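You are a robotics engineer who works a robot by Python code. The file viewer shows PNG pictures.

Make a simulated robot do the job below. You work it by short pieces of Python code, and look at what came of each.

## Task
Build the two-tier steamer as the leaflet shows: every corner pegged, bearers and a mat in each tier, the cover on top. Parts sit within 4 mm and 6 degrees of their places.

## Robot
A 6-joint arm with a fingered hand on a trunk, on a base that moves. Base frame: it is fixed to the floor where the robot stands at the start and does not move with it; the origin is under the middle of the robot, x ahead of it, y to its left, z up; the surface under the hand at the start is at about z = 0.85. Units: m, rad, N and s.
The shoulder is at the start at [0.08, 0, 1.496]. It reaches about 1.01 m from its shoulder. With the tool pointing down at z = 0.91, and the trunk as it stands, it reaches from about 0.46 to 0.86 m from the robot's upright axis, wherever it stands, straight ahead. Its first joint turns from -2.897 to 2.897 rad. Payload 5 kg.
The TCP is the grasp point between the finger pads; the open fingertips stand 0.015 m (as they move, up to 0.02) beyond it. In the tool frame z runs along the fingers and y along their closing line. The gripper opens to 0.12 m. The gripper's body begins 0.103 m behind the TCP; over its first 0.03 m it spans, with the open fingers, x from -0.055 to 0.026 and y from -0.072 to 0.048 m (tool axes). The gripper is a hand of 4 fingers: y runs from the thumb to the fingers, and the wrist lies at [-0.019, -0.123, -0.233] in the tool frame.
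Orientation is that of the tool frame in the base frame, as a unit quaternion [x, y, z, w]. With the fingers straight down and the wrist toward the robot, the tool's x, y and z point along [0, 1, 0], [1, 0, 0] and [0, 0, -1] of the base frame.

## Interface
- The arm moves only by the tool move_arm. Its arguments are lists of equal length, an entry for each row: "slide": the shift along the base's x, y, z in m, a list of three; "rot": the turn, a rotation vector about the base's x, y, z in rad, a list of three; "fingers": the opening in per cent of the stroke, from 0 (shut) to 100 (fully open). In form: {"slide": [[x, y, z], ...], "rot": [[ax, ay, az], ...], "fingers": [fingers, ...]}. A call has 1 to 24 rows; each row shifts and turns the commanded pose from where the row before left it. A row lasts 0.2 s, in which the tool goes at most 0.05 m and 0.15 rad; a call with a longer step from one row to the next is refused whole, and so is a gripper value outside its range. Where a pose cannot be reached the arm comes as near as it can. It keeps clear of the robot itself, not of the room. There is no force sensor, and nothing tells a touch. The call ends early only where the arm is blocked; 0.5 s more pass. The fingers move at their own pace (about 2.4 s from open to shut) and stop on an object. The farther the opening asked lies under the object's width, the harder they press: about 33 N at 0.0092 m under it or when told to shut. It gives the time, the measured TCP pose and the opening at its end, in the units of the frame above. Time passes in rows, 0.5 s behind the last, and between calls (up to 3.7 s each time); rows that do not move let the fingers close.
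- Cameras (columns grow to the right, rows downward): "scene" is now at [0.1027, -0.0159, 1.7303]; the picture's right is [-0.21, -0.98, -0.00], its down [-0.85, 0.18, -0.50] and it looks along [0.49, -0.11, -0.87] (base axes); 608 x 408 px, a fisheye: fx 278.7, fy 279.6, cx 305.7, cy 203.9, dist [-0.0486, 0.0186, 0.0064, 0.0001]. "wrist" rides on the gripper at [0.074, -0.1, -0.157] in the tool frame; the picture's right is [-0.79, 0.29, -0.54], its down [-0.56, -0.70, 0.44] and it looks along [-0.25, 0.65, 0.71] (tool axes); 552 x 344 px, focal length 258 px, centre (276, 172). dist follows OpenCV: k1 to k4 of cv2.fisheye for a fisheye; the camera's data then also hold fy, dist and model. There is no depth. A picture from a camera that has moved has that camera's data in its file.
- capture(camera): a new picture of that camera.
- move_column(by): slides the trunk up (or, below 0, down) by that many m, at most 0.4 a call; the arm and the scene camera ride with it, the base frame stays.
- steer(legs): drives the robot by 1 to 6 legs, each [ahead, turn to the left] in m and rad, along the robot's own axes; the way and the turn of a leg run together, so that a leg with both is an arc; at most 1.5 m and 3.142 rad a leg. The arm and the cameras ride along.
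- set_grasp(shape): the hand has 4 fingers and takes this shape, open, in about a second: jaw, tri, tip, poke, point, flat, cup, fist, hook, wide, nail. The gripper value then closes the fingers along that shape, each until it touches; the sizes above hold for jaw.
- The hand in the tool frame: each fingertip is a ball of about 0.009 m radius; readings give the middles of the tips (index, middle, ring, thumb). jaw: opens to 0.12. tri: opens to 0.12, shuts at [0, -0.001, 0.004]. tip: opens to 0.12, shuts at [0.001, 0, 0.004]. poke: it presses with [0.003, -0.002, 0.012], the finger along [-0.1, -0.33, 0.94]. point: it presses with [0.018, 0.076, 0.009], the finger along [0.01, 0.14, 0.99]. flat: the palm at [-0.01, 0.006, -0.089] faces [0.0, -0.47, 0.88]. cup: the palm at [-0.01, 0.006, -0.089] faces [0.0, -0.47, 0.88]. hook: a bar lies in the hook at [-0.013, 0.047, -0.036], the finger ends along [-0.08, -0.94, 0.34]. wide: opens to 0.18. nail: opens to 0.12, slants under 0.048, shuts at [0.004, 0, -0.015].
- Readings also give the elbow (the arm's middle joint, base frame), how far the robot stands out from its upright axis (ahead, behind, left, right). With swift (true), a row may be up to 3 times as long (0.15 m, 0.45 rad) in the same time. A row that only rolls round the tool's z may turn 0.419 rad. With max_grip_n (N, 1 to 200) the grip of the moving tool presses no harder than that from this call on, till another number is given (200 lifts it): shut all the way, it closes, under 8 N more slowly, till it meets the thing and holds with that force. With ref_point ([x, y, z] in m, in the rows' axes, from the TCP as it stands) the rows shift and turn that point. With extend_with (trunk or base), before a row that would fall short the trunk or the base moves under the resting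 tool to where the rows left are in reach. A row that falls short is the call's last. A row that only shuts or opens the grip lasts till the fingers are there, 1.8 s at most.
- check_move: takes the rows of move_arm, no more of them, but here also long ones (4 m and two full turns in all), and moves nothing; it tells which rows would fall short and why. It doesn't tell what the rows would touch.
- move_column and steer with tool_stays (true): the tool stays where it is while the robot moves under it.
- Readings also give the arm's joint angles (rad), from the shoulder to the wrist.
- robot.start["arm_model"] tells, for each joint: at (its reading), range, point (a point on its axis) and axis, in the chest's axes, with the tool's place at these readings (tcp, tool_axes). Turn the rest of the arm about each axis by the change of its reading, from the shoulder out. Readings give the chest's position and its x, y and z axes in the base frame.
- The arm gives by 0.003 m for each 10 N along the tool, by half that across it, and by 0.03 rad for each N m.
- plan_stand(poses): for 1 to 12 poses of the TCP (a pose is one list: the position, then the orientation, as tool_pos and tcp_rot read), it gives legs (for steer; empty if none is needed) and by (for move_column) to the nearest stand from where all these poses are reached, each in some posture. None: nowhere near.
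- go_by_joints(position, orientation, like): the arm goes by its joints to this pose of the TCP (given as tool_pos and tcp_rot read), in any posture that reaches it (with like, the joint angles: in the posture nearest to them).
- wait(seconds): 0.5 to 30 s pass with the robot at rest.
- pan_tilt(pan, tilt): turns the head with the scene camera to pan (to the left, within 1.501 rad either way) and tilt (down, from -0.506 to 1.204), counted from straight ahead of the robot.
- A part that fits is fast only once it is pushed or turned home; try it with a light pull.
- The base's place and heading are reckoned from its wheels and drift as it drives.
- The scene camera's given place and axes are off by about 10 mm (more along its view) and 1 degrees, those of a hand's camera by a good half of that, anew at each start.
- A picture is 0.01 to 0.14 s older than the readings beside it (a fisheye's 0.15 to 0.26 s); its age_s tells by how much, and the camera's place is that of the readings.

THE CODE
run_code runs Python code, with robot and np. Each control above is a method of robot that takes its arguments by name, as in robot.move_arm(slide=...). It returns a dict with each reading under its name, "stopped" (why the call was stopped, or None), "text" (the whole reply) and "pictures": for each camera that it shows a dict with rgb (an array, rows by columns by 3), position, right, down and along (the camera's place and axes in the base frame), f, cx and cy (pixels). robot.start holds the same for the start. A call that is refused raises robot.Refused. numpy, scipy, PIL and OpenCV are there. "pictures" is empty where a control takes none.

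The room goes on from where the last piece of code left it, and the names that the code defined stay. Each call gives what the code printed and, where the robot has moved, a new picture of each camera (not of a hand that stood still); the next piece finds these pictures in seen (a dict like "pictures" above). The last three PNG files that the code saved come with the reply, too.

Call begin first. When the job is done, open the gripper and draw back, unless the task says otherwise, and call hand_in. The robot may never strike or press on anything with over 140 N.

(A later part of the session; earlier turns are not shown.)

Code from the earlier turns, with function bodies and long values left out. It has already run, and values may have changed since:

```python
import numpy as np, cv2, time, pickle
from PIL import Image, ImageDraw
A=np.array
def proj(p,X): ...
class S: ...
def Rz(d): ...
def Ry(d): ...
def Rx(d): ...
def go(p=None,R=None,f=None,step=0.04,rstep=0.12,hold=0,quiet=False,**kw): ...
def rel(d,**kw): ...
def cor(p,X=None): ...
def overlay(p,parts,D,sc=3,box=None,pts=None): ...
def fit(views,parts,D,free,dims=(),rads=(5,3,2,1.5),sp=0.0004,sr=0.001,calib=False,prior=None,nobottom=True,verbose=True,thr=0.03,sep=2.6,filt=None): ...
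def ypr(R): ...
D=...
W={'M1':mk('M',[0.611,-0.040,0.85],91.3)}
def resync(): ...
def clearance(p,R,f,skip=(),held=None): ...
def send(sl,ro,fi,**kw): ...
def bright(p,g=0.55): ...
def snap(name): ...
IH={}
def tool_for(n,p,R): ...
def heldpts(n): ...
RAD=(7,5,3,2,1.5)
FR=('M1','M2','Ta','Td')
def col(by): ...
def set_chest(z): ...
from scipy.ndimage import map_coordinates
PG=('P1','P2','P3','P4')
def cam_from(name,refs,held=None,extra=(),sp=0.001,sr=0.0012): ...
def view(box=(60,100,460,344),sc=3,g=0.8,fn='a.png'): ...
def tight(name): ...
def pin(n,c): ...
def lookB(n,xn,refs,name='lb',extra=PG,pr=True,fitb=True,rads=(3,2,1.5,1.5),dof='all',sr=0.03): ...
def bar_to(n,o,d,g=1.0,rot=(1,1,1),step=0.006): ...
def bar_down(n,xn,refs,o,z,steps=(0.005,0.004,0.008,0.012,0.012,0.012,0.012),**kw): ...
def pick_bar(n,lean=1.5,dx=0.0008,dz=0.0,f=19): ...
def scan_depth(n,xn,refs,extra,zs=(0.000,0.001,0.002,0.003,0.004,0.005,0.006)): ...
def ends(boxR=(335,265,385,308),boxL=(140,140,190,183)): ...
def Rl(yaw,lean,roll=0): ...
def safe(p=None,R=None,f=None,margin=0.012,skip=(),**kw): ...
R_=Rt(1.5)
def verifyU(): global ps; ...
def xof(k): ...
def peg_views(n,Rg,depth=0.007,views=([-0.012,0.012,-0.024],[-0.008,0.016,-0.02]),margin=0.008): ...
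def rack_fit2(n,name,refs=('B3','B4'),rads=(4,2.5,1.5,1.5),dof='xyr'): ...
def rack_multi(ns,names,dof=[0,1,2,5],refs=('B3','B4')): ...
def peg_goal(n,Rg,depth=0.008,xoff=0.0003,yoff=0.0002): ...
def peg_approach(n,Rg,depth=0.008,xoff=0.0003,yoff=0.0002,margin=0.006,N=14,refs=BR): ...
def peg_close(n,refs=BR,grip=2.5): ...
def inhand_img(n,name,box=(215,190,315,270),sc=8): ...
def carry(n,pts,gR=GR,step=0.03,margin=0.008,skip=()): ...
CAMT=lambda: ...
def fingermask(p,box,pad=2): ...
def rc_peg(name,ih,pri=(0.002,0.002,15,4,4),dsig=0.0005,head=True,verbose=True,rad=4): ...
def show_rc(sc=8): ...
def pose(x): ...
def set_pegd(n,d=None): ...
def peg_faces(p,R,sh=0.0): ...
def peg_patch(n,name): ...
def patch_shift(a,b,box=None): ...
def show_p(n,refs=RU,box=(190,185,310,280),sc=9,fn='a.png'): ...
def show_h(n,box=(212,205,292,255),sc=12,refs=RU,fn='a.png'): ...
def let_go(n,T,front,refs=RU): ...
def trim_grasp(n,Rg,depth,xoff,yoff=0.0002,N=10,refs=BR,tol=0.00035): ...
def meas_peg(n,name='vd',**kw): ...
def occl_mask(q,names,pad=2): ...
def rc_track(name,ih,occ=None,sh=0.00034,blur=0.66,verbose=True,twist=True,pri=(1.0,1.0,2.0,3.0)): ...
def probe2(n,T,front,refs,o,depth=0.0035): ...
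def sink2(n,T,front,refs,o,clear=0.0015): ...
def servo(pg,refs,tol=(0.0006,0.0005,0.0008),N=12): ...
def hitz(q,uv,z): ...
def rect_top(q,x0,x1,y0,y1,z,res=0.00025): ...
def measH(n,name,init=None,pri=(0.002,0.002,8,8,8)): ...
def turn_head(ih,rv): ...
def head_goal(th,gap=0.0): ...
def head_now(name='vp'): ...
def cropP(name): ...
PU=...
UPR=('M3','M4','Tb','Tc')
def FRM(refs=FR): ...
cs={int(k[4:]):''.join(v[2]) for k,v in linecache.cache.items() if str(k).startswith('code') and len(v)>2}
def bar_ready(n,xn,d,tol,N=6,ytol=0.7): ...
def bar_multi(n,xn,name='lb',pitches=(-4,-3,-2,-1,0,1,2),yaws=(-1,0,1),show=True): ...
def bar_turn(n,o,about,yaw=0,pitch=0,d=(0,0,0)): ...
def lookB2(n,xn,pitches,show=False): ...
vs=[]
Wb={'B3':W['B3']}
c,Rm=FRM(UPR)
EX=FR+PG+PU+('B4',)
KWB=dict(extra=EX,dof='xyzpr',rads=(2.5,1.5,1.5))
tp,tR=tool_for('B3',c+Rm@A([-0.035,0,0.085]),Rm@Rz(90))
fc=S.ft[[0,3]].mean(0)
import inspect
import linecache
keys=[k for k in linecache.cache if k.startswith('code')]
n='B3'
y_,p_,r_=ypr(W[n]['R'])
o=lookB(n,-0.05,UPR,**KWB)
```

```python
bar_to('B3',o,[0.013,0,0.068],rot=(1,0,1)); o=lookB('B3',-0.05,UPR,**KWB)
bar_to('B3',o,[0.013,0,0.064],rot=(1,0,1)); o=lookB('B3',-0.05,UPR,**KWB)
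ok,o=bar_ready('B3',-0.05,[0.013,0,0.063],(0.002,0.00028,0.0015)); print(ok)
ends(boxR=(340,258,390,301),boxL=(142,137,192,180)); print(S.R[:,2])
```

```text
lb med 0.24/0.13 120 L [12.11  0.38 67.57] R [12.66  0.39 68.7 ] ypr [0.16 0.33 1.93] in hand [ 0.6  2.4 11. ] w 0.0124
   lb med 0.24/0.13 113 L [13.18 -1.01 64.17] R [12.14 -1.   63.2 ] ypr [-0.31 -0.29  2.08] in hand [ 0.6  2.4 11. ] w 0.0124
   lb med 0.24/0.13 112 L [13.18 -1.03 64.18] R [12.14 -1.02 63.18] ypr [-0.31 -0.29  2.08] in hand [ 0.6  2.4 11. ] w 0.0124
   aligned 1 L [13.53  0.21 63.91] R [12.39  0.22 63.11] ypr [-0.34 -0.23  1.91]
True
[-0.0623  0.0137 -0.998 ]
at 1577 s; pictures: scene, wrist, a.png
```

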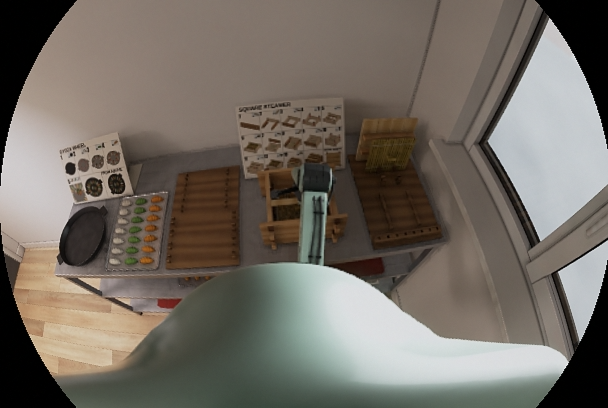

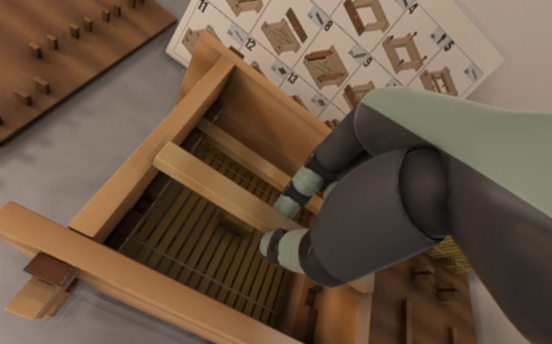

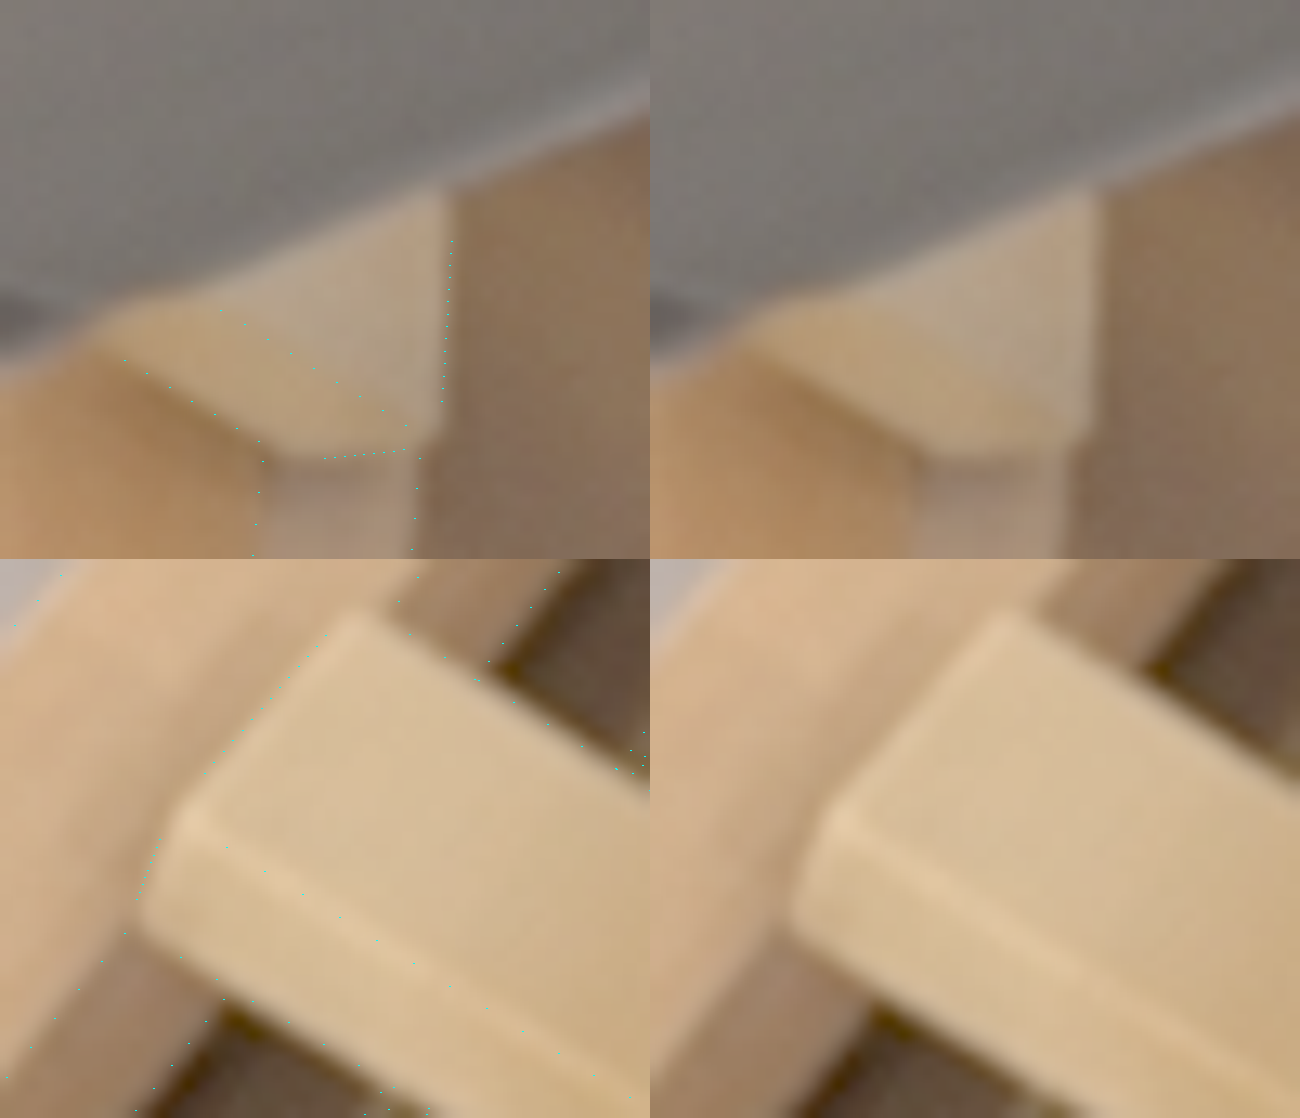

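```python
ih0=(IH['B3'][0].copy(),IH['B3'][1].copy())
o=bar_down('B3',-0.05,UPR,o,0.014,**KWB)
view((130,110,400,320),4); print(clearance.__doc__, S.cp, S.ft[[0,3]])
```

```text
lb med 0.23/0.13 123 L [13.75  0.53 59.33] R [12.93  0.54 58.36] ypr [-0.24 -0.29  1.87] in hand [ 0.6  2.4 11. ] w 0.0124
   lb med 0.22/0.11 114 L [13.89  0.53 54.92] R [13.13  0.53 54.07] ypr [-0.22 -0.25  1.89] in hand [ 0.6  2.4 11. ] w 0.0125
   lb med 0.23/0.22 93 L [11.12  0.46 45.85] R [16.37  0.53 46.38] ypr [1.55 0.16 1.96] in hand [ 0.6  2.3 11. ] w 0.0131
   STOP
None [ 0.4739 -0.0455  0.9877] [[ 0.0014  0.0154  0.0052]
 [-0.0001 -0.0143  0.0027]]
at 1580 s; pictures: scene, wrist, a.png
```

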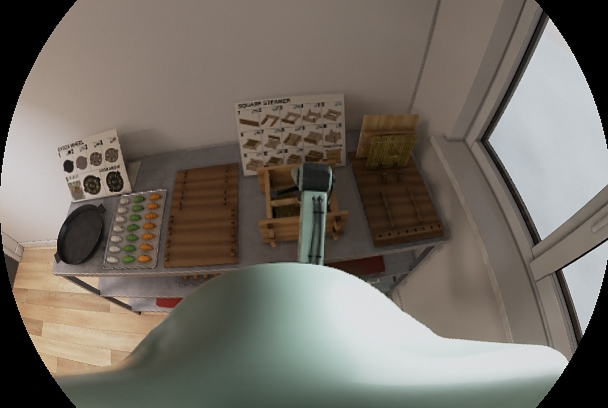

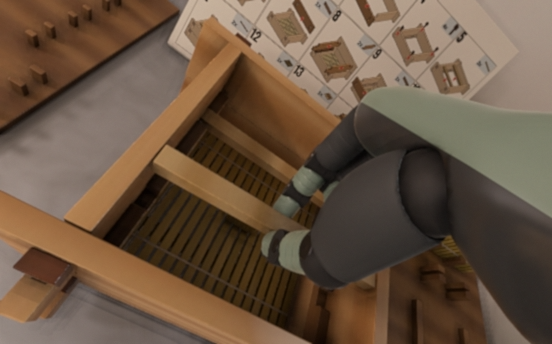

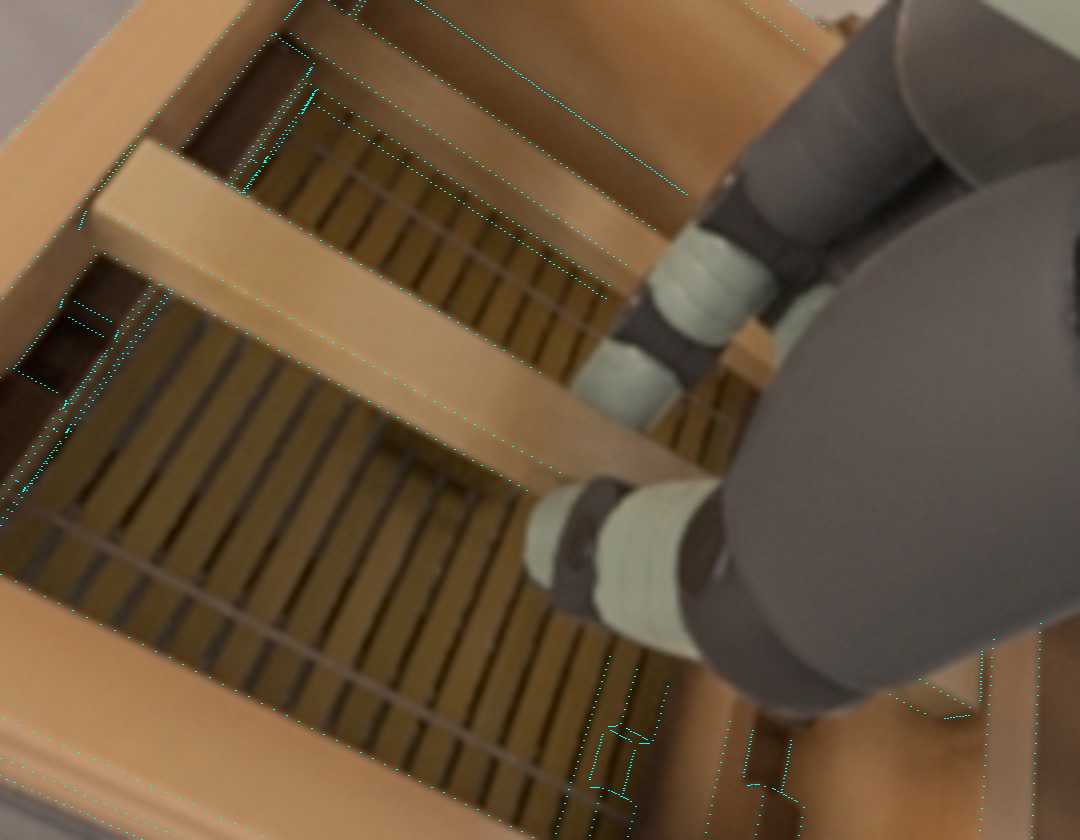

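```python
o=bar_multi('B3',-0.05,pitches=(-2,-1,0,1,2),yaws=(0,1,2,3)); ends(boxR=(340,258,390,301),boxL=(142,137,192,180)); print(S.ft[[0,3]])
```

```text
score 72.3 L [10.9  0.3 46.3] R [17.3  0.4 46.1] [ 1.89 -0.06 -0.07]
   score 71.2 L [10.9  0.5 46.1] R [17.2  0.6 46.3] [1.85 0.07 0.05]
   score 70.9 L [10.9  0.4 46.2] R [17.3  0.5 46.2] [ 1.88 -0.   -0.  ]
   score 70.8 L [10.9  0.4 46.2] R [17.2  0.5 46.2] [1.88 0.   0.  ]
   score 70.7 L [10.9  0.4 46.2] R [17.2  0.5 46.2] [1.88 0.   0.  ]
[[ 0.0014  0.0154  0.0052]
 [-0.0001 -0.0143  0.0027]]
at 1580 s; pictures: a.png
```

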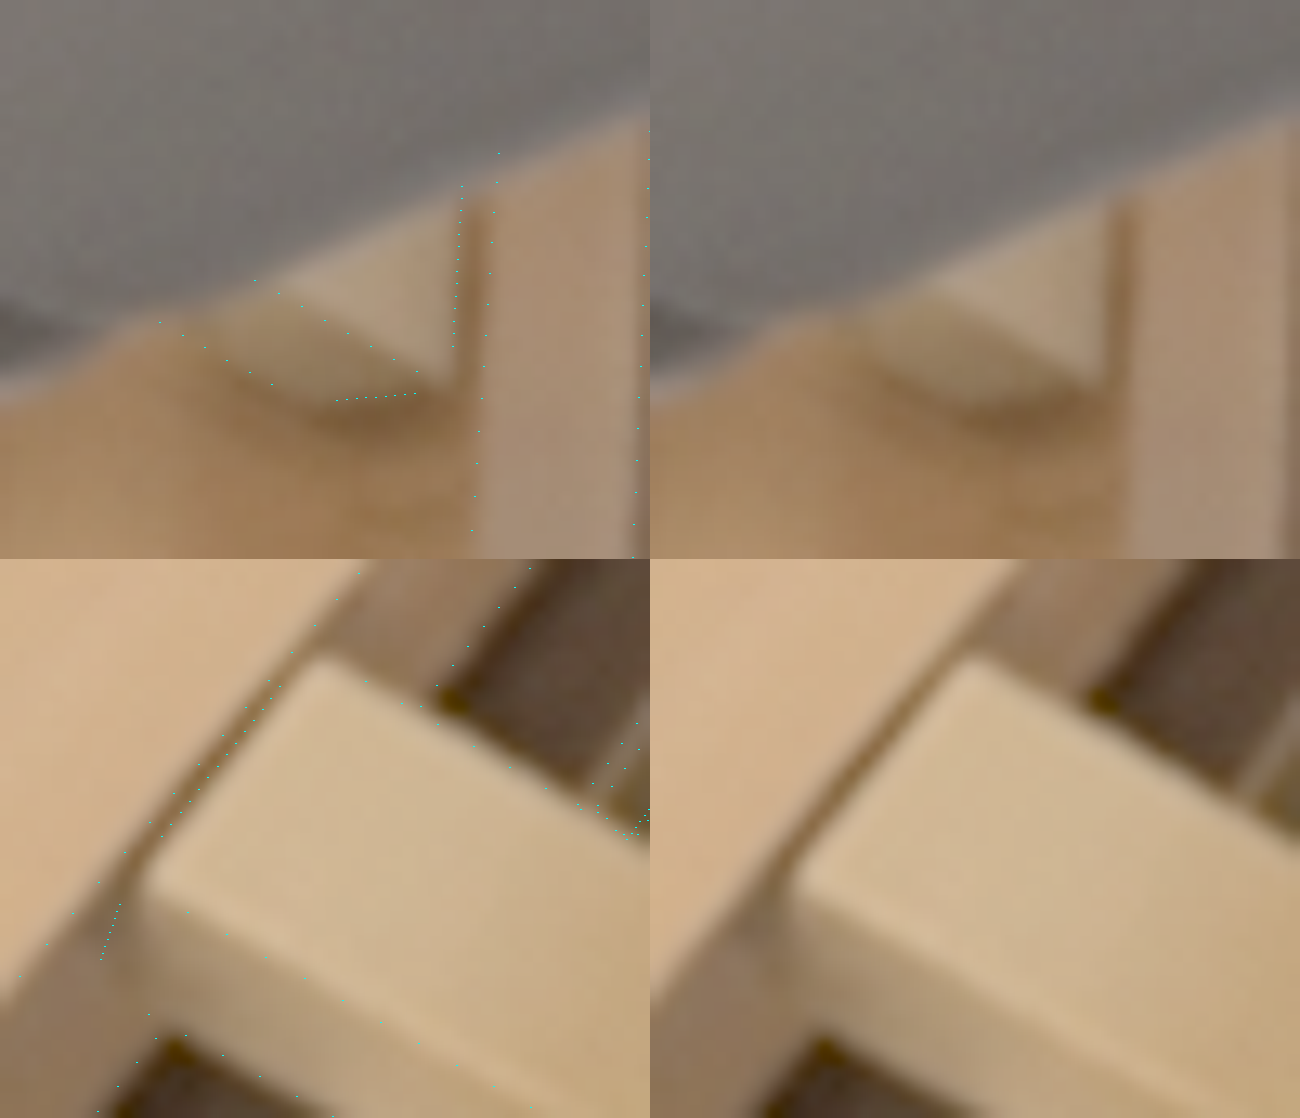

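```python
def lookB3(n,xn,o,show=False):
    snap('lb'); tight('lb'); pin(n,S.pinc); y0,p0=o['a'][0],o['a'][1]
    o=bar_multi(n,xn,pitches=(p0-1.2,p0,p0+1.2),yaws=(y0-1.6,y0,y0+1.6),show=show); print('   L',np.round(o['L']*1e3,1),'R',np.round(o['R']*1e3,1),np.round(o['a'],2),S.w); return o
bar_turn('B3',o,'C',yaw=-1.5,d=(0,-0.0002,0)); o['a'][0]-=1.5; o=lookB3('B3',-0.05,o)
for s in (0.008,0.008,0.008,0.008):
    if abs(o['d'][1])>0.0014 or abs(o['a'][1])>1.5: print('stop'); break
    col(-min(s,o['d'][2]-0.014)); o=lookB3('B3',-0.05,o)
ends(boxR=(340,258,390,301),boxL=(142,137,192,180)); Image.open('a.png').save('b.png'); view((130,110,400,320),4)
```

```text
L [11.4  0.2 48.9] R [16.3  0.4 42.1] [ 1.45 -2.01 -0.04] 0.0135
stop
at 1581 s; pictures: scene, wrist, b.png, a.png
```

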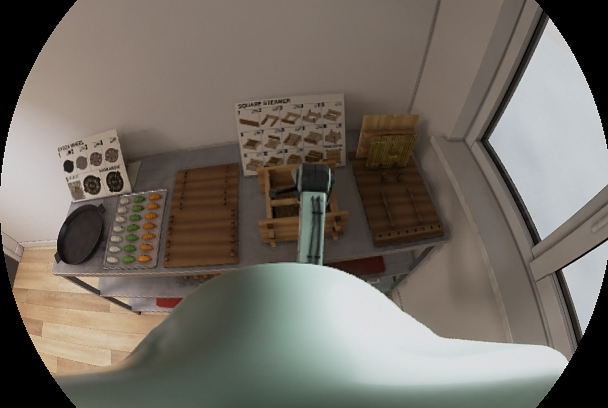

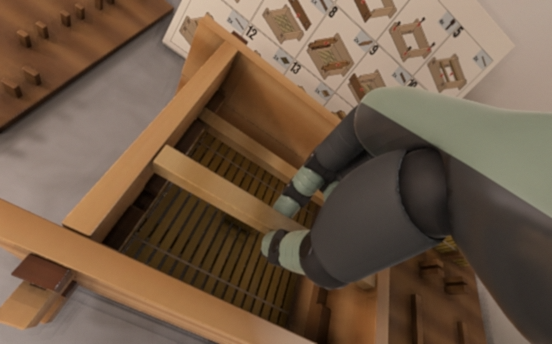

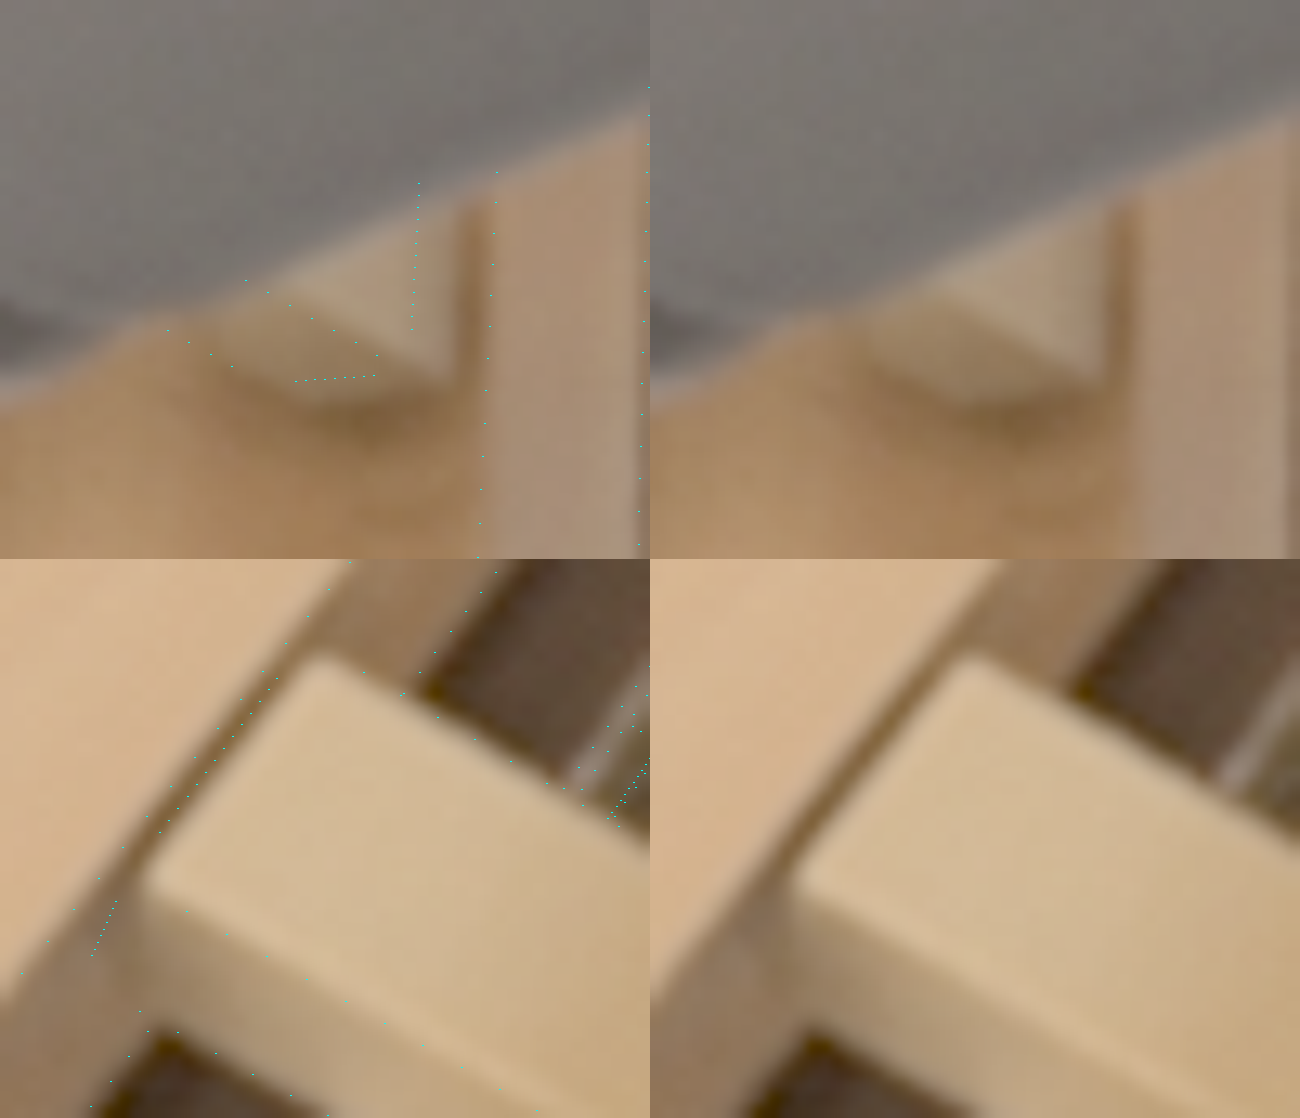

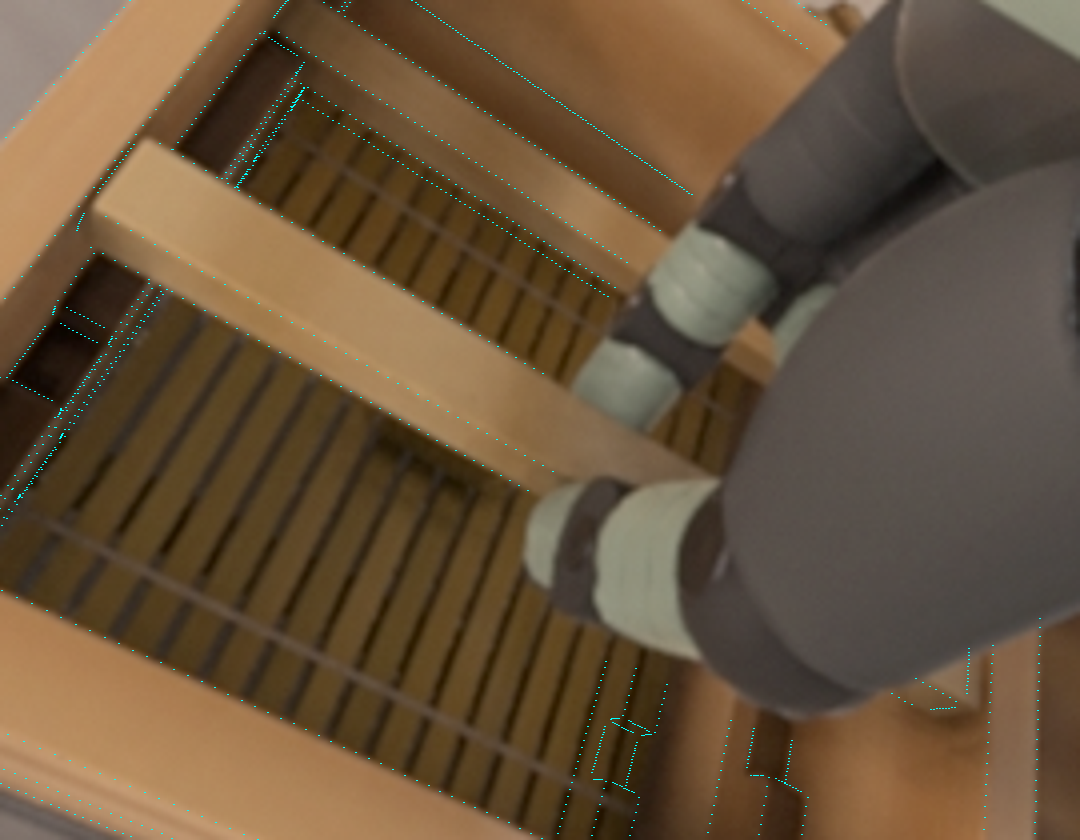

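```python
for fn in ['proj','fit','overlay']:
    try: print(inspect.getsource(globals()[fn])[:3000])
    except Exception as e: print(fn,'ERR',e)
print({k:v for k,v in D.items() if k.startswith('B')})
```

```text
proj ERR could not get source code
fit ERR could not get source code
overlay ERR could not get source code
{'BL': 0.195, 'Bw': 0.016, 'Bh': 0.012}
at 1581 s; pictures: none, as the robot has not moved
```

```python
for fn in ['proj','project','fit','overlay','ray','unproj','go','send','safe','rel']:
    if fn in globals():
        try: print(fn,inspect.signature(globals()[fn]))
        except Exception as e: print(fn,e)
print(proj(S.pv,A([[0.47,-0.14,0.98],[0.47,0.05,0.98]])))
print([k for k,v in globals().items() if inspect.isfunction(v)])
```

```text
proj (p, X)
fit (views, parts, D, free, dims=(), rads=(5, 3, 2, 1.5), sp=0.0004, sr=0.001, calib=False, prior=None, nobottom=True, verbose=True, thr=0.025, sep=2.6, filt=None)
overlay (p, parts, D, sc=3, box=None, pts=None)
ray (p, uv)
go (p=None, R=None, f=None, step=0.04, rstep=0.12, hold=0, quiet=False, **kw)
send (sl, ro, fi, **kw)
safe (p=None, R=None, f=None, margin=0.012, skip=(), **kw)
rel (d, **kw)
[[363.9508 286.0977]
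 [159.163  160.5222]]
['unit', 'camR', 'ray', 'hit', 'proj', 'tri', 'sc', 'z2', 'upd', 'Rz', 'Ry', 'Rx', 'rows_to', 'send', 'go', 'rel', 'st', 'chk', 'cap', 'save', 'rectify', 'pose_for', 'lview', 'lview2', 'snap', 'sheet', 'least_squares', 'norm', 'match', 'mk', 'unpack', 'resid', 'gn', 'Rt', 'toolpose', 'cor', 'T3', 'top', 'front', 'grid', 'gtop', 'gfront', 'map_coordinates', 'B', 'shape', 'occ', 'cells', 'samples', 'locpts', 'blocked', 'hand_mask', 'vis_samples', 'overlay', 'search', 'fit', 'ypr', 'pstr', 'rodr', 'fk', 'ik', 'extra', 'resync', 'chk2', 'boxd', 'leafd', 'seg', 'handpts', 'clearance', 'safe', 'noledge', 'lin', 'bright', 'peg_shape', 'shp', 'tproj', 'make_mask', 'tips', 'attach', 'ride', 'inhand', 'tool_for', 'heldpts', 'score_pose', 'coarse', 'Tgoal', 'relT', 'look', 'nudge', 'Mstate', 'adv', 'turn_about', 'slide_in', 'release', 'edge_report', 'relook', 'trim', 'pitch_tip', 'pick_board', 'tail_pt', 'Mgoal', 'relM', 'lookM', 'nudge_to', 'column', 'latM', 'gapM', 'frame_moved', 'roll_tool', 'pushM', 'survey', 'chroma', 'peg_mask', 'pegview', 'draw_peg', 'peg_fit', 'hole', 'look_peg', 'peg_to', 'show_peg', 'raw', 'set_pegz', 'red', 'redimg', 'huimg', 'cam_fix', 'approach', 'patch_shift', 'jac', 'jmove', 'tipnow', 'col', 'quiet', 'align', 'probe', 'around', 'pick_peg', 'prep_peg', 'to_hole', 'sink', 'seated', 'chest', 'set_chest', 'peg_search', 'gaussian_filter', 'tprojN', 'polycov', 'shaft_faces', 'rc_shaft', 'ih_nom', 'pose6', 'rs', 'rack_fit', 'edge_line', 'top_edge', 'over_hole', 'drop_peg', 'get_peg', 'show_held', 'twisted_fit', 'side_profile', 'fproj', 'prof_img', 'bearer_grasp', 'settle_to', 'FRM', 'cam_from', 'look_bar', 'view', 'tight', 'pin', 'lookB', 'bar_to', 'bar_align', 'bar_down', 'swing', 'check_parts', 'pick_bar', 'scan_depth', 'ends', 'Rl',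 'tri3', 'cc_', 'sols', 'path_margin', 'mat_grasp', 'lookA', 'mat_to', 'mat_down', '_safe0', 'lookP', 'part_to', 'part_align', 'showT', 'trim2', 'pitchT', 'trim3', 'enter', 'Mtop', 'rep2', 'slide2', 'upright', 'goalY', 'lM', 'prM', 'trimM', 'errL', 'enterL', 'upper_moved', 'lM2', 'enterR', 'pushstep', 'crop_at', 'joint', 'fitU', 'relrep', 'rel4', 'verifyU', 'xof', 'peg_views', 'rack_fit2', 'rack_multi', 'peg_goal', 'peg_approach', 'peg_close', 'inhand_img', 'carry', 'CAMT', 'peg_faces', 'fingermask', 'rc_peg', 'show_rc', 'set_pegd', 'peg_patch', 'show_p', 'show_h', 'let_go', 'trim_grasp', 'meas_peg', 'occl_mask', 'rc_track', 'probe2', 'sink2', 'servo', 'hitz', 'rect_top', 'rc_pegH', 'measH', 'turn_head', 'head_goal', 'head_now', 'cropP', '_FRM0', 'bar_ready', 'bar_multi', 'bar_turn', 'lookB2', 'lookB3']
at 1581 s; pictures: none, as the robot has not moved
```

```python
def end_res(q,b):
    img=cv2.GaussianBlur(q['rgb'].astype(np.float32).sum(2),(0,0),0.5); R=b['R']; ex=R[:,0]*np.sign(R[1,0]); ey=R[:,1]*np.sign(R[0,1]); out=[]
    ss=np.arange(-0.005,0.005,0.0001)
    for sg,ys in ((1,np.linspace(-0.005,0.005,9)),(-1,np.linspace(-0.0065,-0.001,7))):
        pr=[]
        for y in ys:
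            X=b['p']+R[:,2]*D['Bh']+ey*y+np.outer(D['BL']/2+ss,ex*sg); uv=proj(q,X)
            pr.append(map_coordinates(img,[uv[:,1],uv[:,0]],order=3))
        g=np.gradient(np.mean(pr,0)); 
        # first strong light->dark step going outward
        m=g.min(); idx=[i for i in range(1,len(g)-1) if g[i]<0.55*m and g[i]<=g[i-1] and g[i]<=g[i+1]]
        out.append((ss[idx[0]] if idx else np.nan,m))
    return out
def bar_fit(n,xn,p0,y0,show=False,name='lb'):
    q,Wr=cam_from(name,UPR,n,EX); c,Rm=FRM(UPR); best=None
    def one(p_,y_,sl):
        R=Rm@Rz(90+y_)@Ry(p_)@Rx(2); cen=S.tp+S.tR@S.pinc+R[:,0]*sl
        Wt=dict(Wr); Wt[n]=dict(kind='B',p=cen-R@A([0,0,0.006]),R=R)
        fit([dict(q)],Wt,D,{n:'xyr'},rads=(2,1.5,1.5),sp=1e-6,sr=1e-6,nobottom=False,prior={n:(0.0002,0.05)},verbose=False,sep=2.2)
        return Wt[n],(np.exp(-(fit.e/0.35)**2)).sum()
    c0=[(one(p0,y,0),y) for y in (y0-1.6,y0,y0+1.6)]; (b,s),y=max(c0,key=lambda r:r[0][1]); y=(ypr(Rm.T@b['R'])[0]-90); p_=p0; sl=0
    for it in range(5):
        b,s=one(p_,y,sl); y=(ypr(Rm.T@b['R'])[0]-90); (eL,mL),(eR,mR)=end_res(q,b); eL-=END0[0]; eR-=END0[1]
        if show: print('     it',it,'pitch %.2f yaw %.2f sl %.2f eL %.2f eR %.2f score %.0f'%(p_,y,sl*1e3,eL*1e3,eR*1e3,s),round(mL,1),round(mR,1))
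        if it==4: break
        sl+=0.8*eL/(1+0.0); p_+=(eR+eL)/0.00195*0.8
    g=c+Rm@A([xn,0,0.010]); ex=b['R'][:,0]*np.sign(b['R'][1,0]); L=Rm.T@(b['p']+ex*0.097-g)-[0,0.097,0]; Rr=Rm.T@(b['p']-ex*0.097-g)+[0,0.097,0]
    W[n]['p'],W[n]['R']=b['p'],b['R']; IH[n]=(S.tR.T@(b['p']-S.tp),S.tR.T@b['R']); S.pv=q; Wr[n]=W[n]; S.Wr=Wr
    o=dict(L=L,R=Rr,d=(L+Rr)/2,a=ypr(Rm.T@b['R'])-[90,0,0],Rm=Rm,e=(eL,eR))
    print('   L',np.round(o['L']*1e3,1),'R',np.round(o['R']*1e3,1),np.round(o['a'],2),S.w,'e %.2f %.2f'%(eL*1e3,eR*1e3),'med %.2f'%q['med']); return o
END0=(0,0)
o=bar_fit('B3',-0.05,0,0.5,show=True); ends(boxR=(340,258,390,301),boxL=(142,137,192,180))
```

```text
it 0 pitch 0.00 yaw 0.54 sl 0.00 eL -0.40 eR 0.10 score 61 -22.6 -3.7
     it 1 pitch -0.12 yaw 0.62 sl -0.32 eL 0.00 eR -0.10 score 74 -22.6 -3.7
     it 2 pitch -0.16 yaw 0.63 sl -0.32 eL 0.00 eR 0.00 score 74 -22.6 -3.7
     it 3 pitch -0.16 yaw 0.63 sl -0.32 eL 0.00 eR 0.00 score 74 -22.6 -3.7
     it 4 pitch -0.16 yaw 0.63 sl -0.32 eL 0.00 eR 0.00 score 74 -22.6 -3.7
   L [12.7 -0.2 45.8] R [14.8 -0.2 45.2] [ 0.63 -0.16  2.  ] 0.0135 e 0.00 0.00 med 0.23
at 1581 s; pictures: a.png
```

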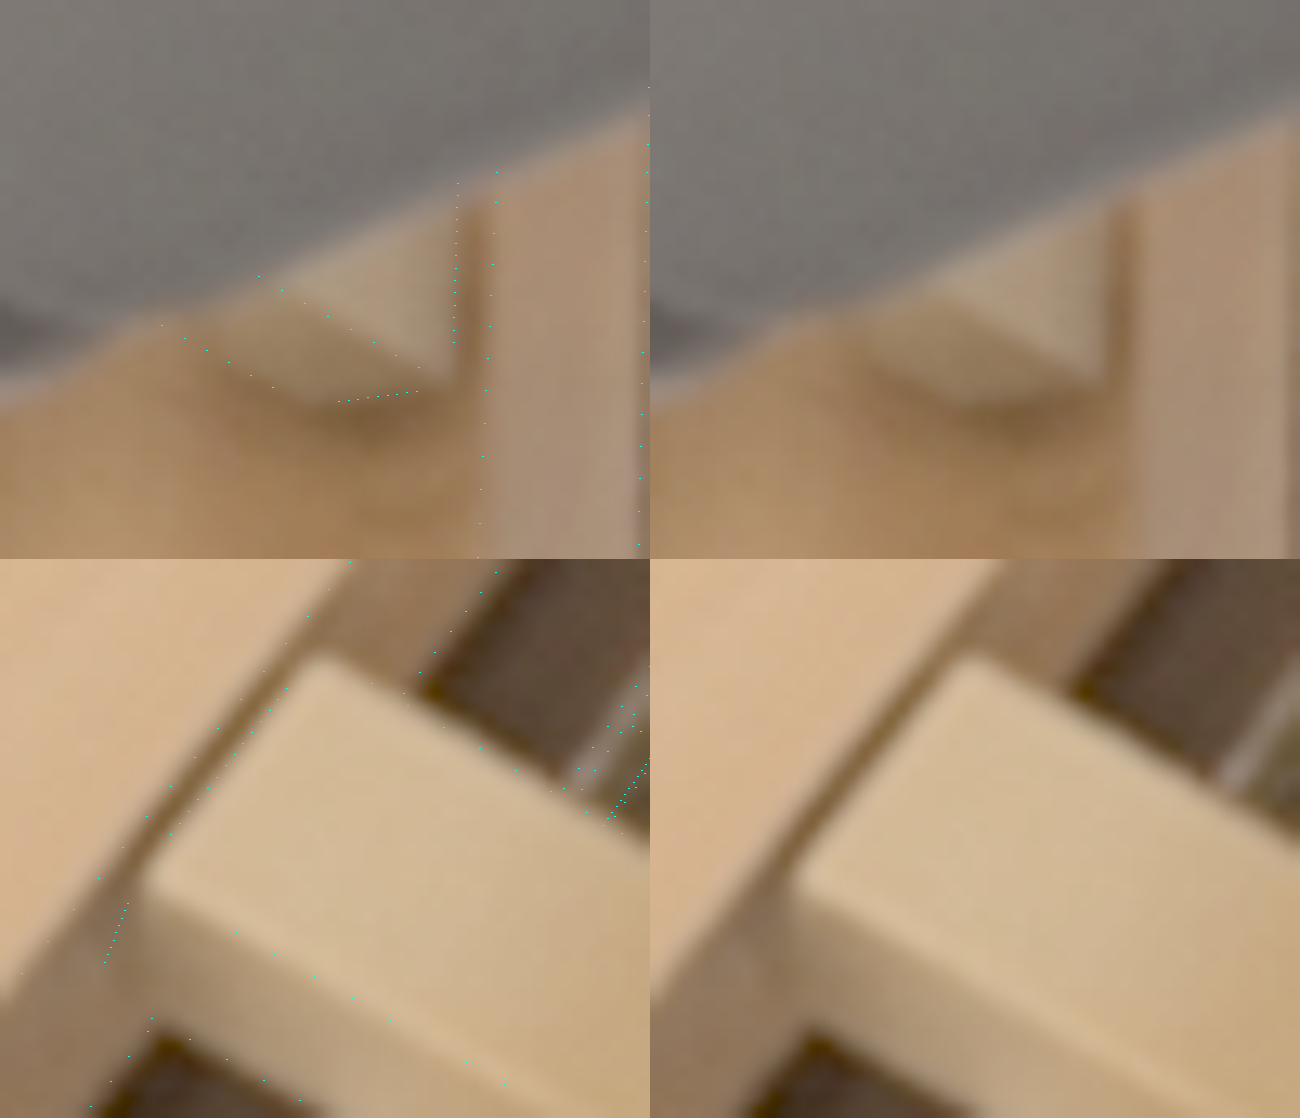

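```python
def lookB4(n,xn,o,show=False):
    snap('lb'); tight('lb'); return bar_fit(n,xn,o['a'][1],o['a'][0],show)
for s in (0.008,0.008,0.008,0.008):
    if abs(o['d'][1])>0.0014 or abs(o['a'][1])>1.5: print('stop'); break
    col(-min(s,o['d'][2]-0.014)); o=lookB4('B3',-0.05,o)
ends(boxR=(340,258,390,301),boxL=(142,137,192,180)); Image.open('a.png').save('b.png'); view((130,110,400,320),4)
```

```text
L [ 8.4 -6.8 49.8] R [19.6 -4.7 24.2] [ 3.35 -7.59  2.  ] 0.014 e -4.60 -0.10 med 0.24
stop
at 1582 s; pictures: scene, wrist, b.png, a.png
```

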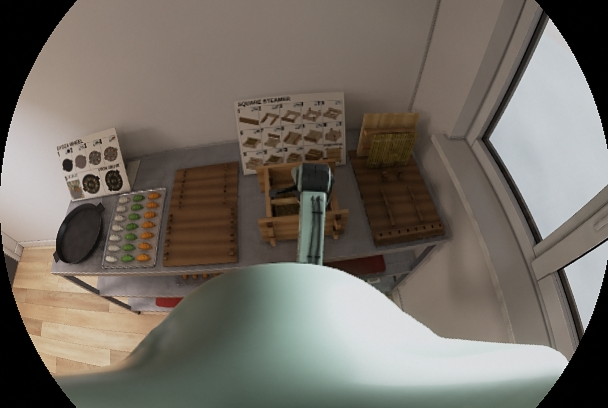

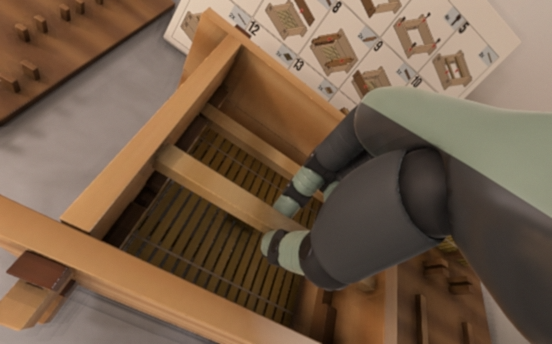

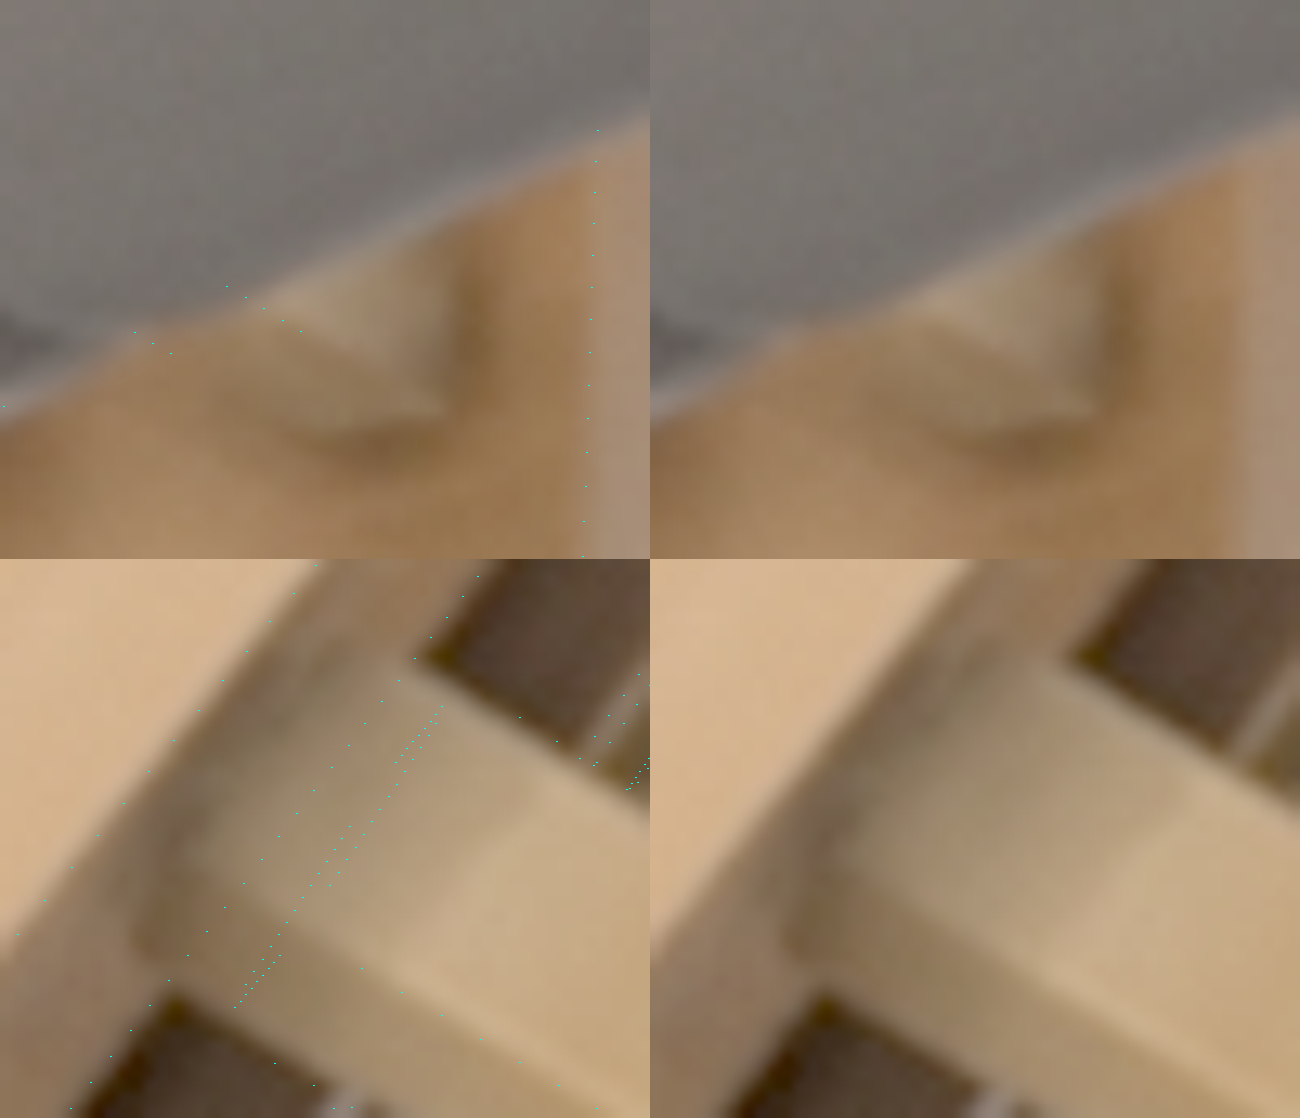

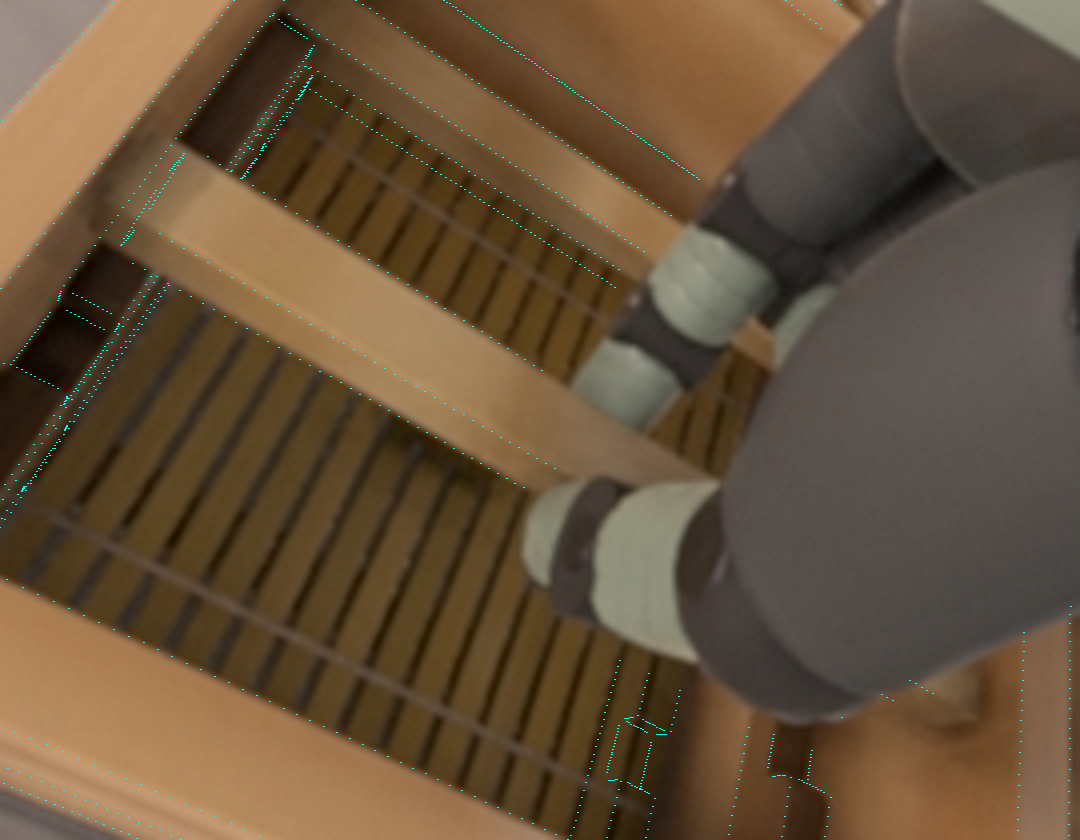

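```python
src=inspect.getsource(bar_fit).replace("p_=p0; sl=0\n","p_=p0; sl=-0.0003\n").replace("sl+=0.8*eL/(1+0.0); p_+=(eR+eL)/0.00195*0.8","p_+=np.clip(eR/0.00195*0.8,-0.8,0.8)")
exec(src)
o=bar_fit('B3',-0.05,-0.16,0.0,show=True)
for s in (0.008,0.008,0.008):
    if abs(o['d'][1])>0.0014 or abs(o['a'][1])>1.3: print('stop'); break
    col(-min(s,o['d'][2]-0.014)); o=lookB4('B3',-0.05,o)
ends(boxR=(340,258,390,301),boxL=(142,137,192,180)); Image.open('a.png').save('b.png'); view((130,110,400,320),4)
```

```text
it 0 pitch -0.16 yaw -0.55 sl -0.30 eL -2.70 eR -4.70 score 72 -2.7 -1.6
     it 1 pitch -0.96 yaw -0.33 sl -0.30 eL -2.80 eR -3.40 score 70 -2.7 -1.4
     it 2 pitch -1.76 yaw 0.15 sl -0.30 eL -2.90 eR -2.00 score 71 -2.7 -1.4
     it 3 pitch -2.56 yaw 0.66 sl -0.30 eL -2.90 eR -0.60 score 73 -2.8 -1.4
     it 4 pitch -2.81 yaw 0.82 sl -0.30 eL -2.90 eR -0.20 score 72 -2.8 -1.4
   L [12.4  0.  42.6] R [15.2  0.3 33.1] [ 0.82 -2.81  2.  ] 0.014 e -2.90 -0.20 med 0.24
stop
at 1582 s; pictures: b.png, a.png
```

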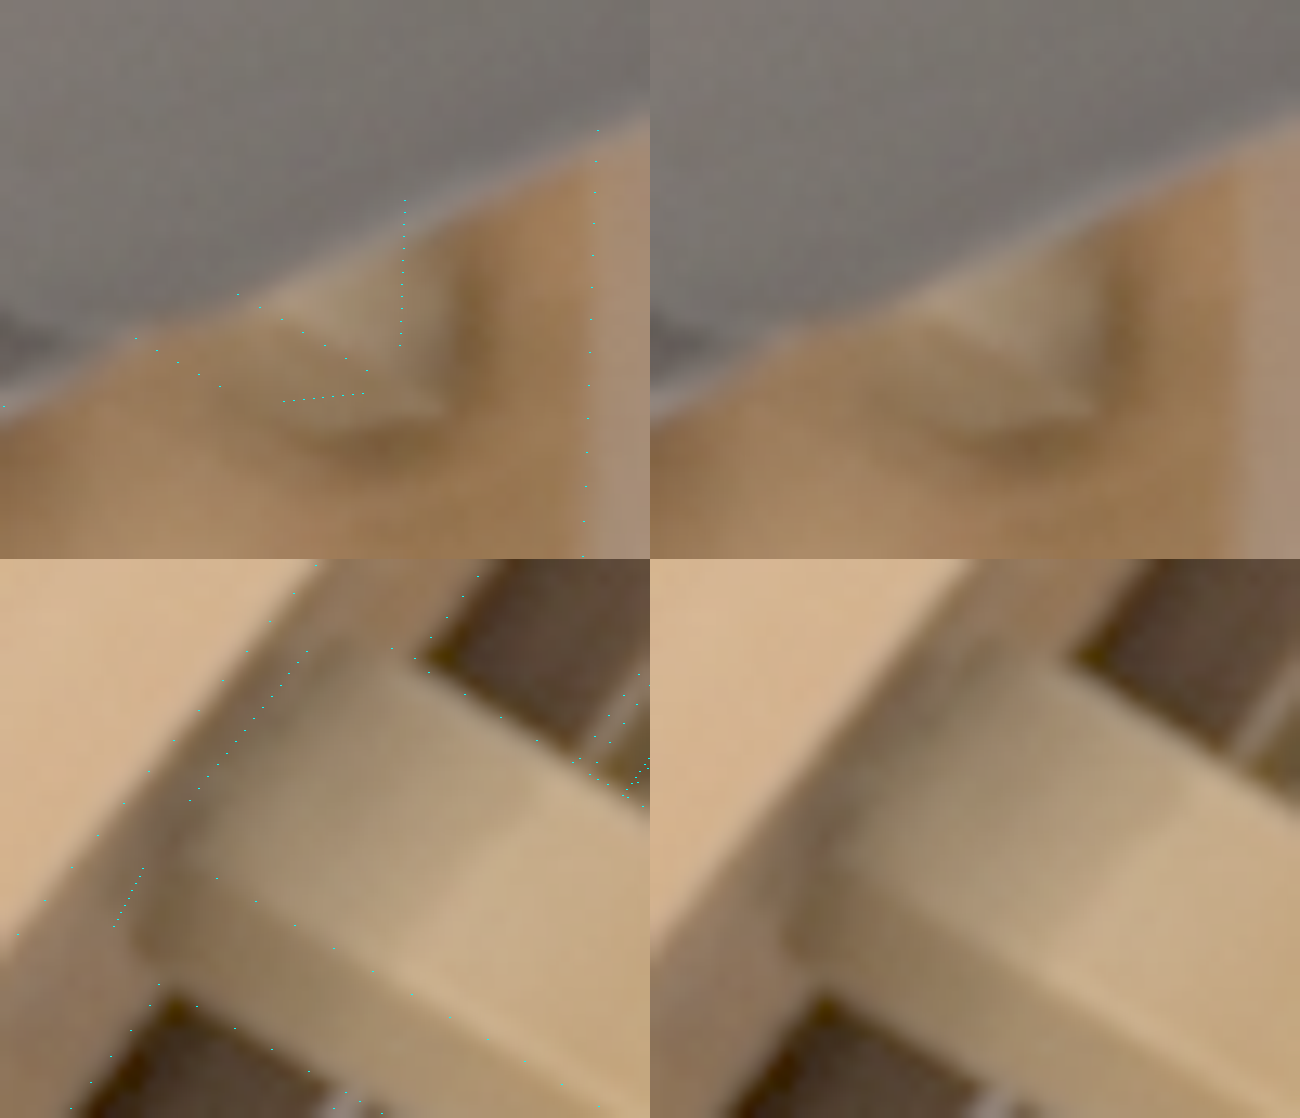

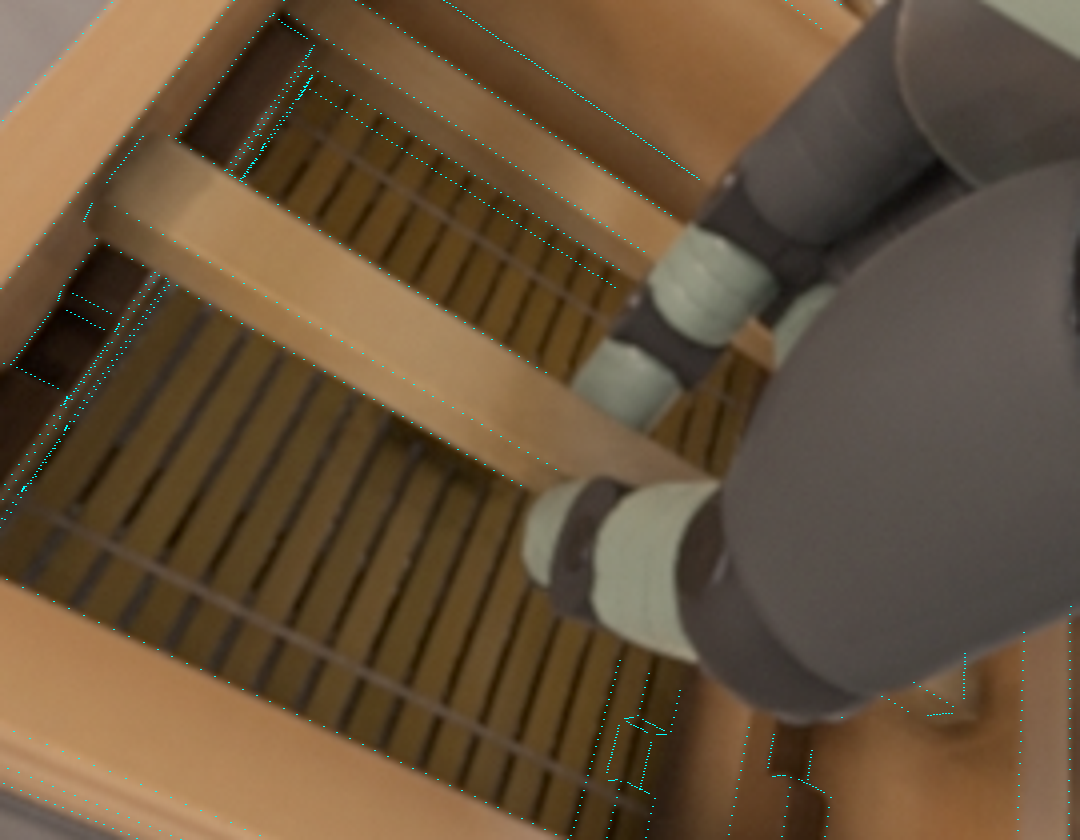

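```python
def end_res(q,b):
    a=cv2.GaussianBlur(q['rgb'].astype(np.float32),(0,0),0.5); img=np.log(a[...,2]+3)-np.log(a[...,0]+3); R=b['R']; ex=R[:,0]*np.sign(R[1,0]); ey=R[:,1]*np.sign(R[0,1]); out=[]
    ss=np.arange(-0.006,0.006,0.0001)
    for sg,ys in ((1,np.linspace(-0.005,0.005,9)),(-1,np.linspace(-0.0065,-0.001,7))):
        pr=[]
        for y in ys:
            X=b['p']+R[:,2]*D['Bh']+ey*y+np.outer(D['BL']/2+ss,ex*sg); uv=proj(q,X)
            pr.append(map_coordinates(img,[uv[:,1],uv[:,0]],order=3))
        g=np.gradient(np.mean(pr,0)); i=np.argmin(g); out.append((ss[i],g[i]*100))
    return out
src2=src.replace("for it in range(5):","for it in range(NIT+1):").replace("if it==4: break","if it==NIT: break"); exec(src2)
NIT=0; o=bar_fit('B3',-0.05,-0.16,-0.5,show=True); ends(boxR=(340,258,390,301),boxL=(142,137,192,180))
```

```text
it 0 pitch -0.16 yaw -0.55 sl -0.30 eL 1.00 eR 0.30 score 72 -2.0 -1.6
   L [14.8 -0.1 38.2] R [12.9 -0.1 37.6] [-0.55 -0.16  2.  ] 0.014 e 1.00 0.30 med 0.24
at 1582 s; pictures: a.png
```

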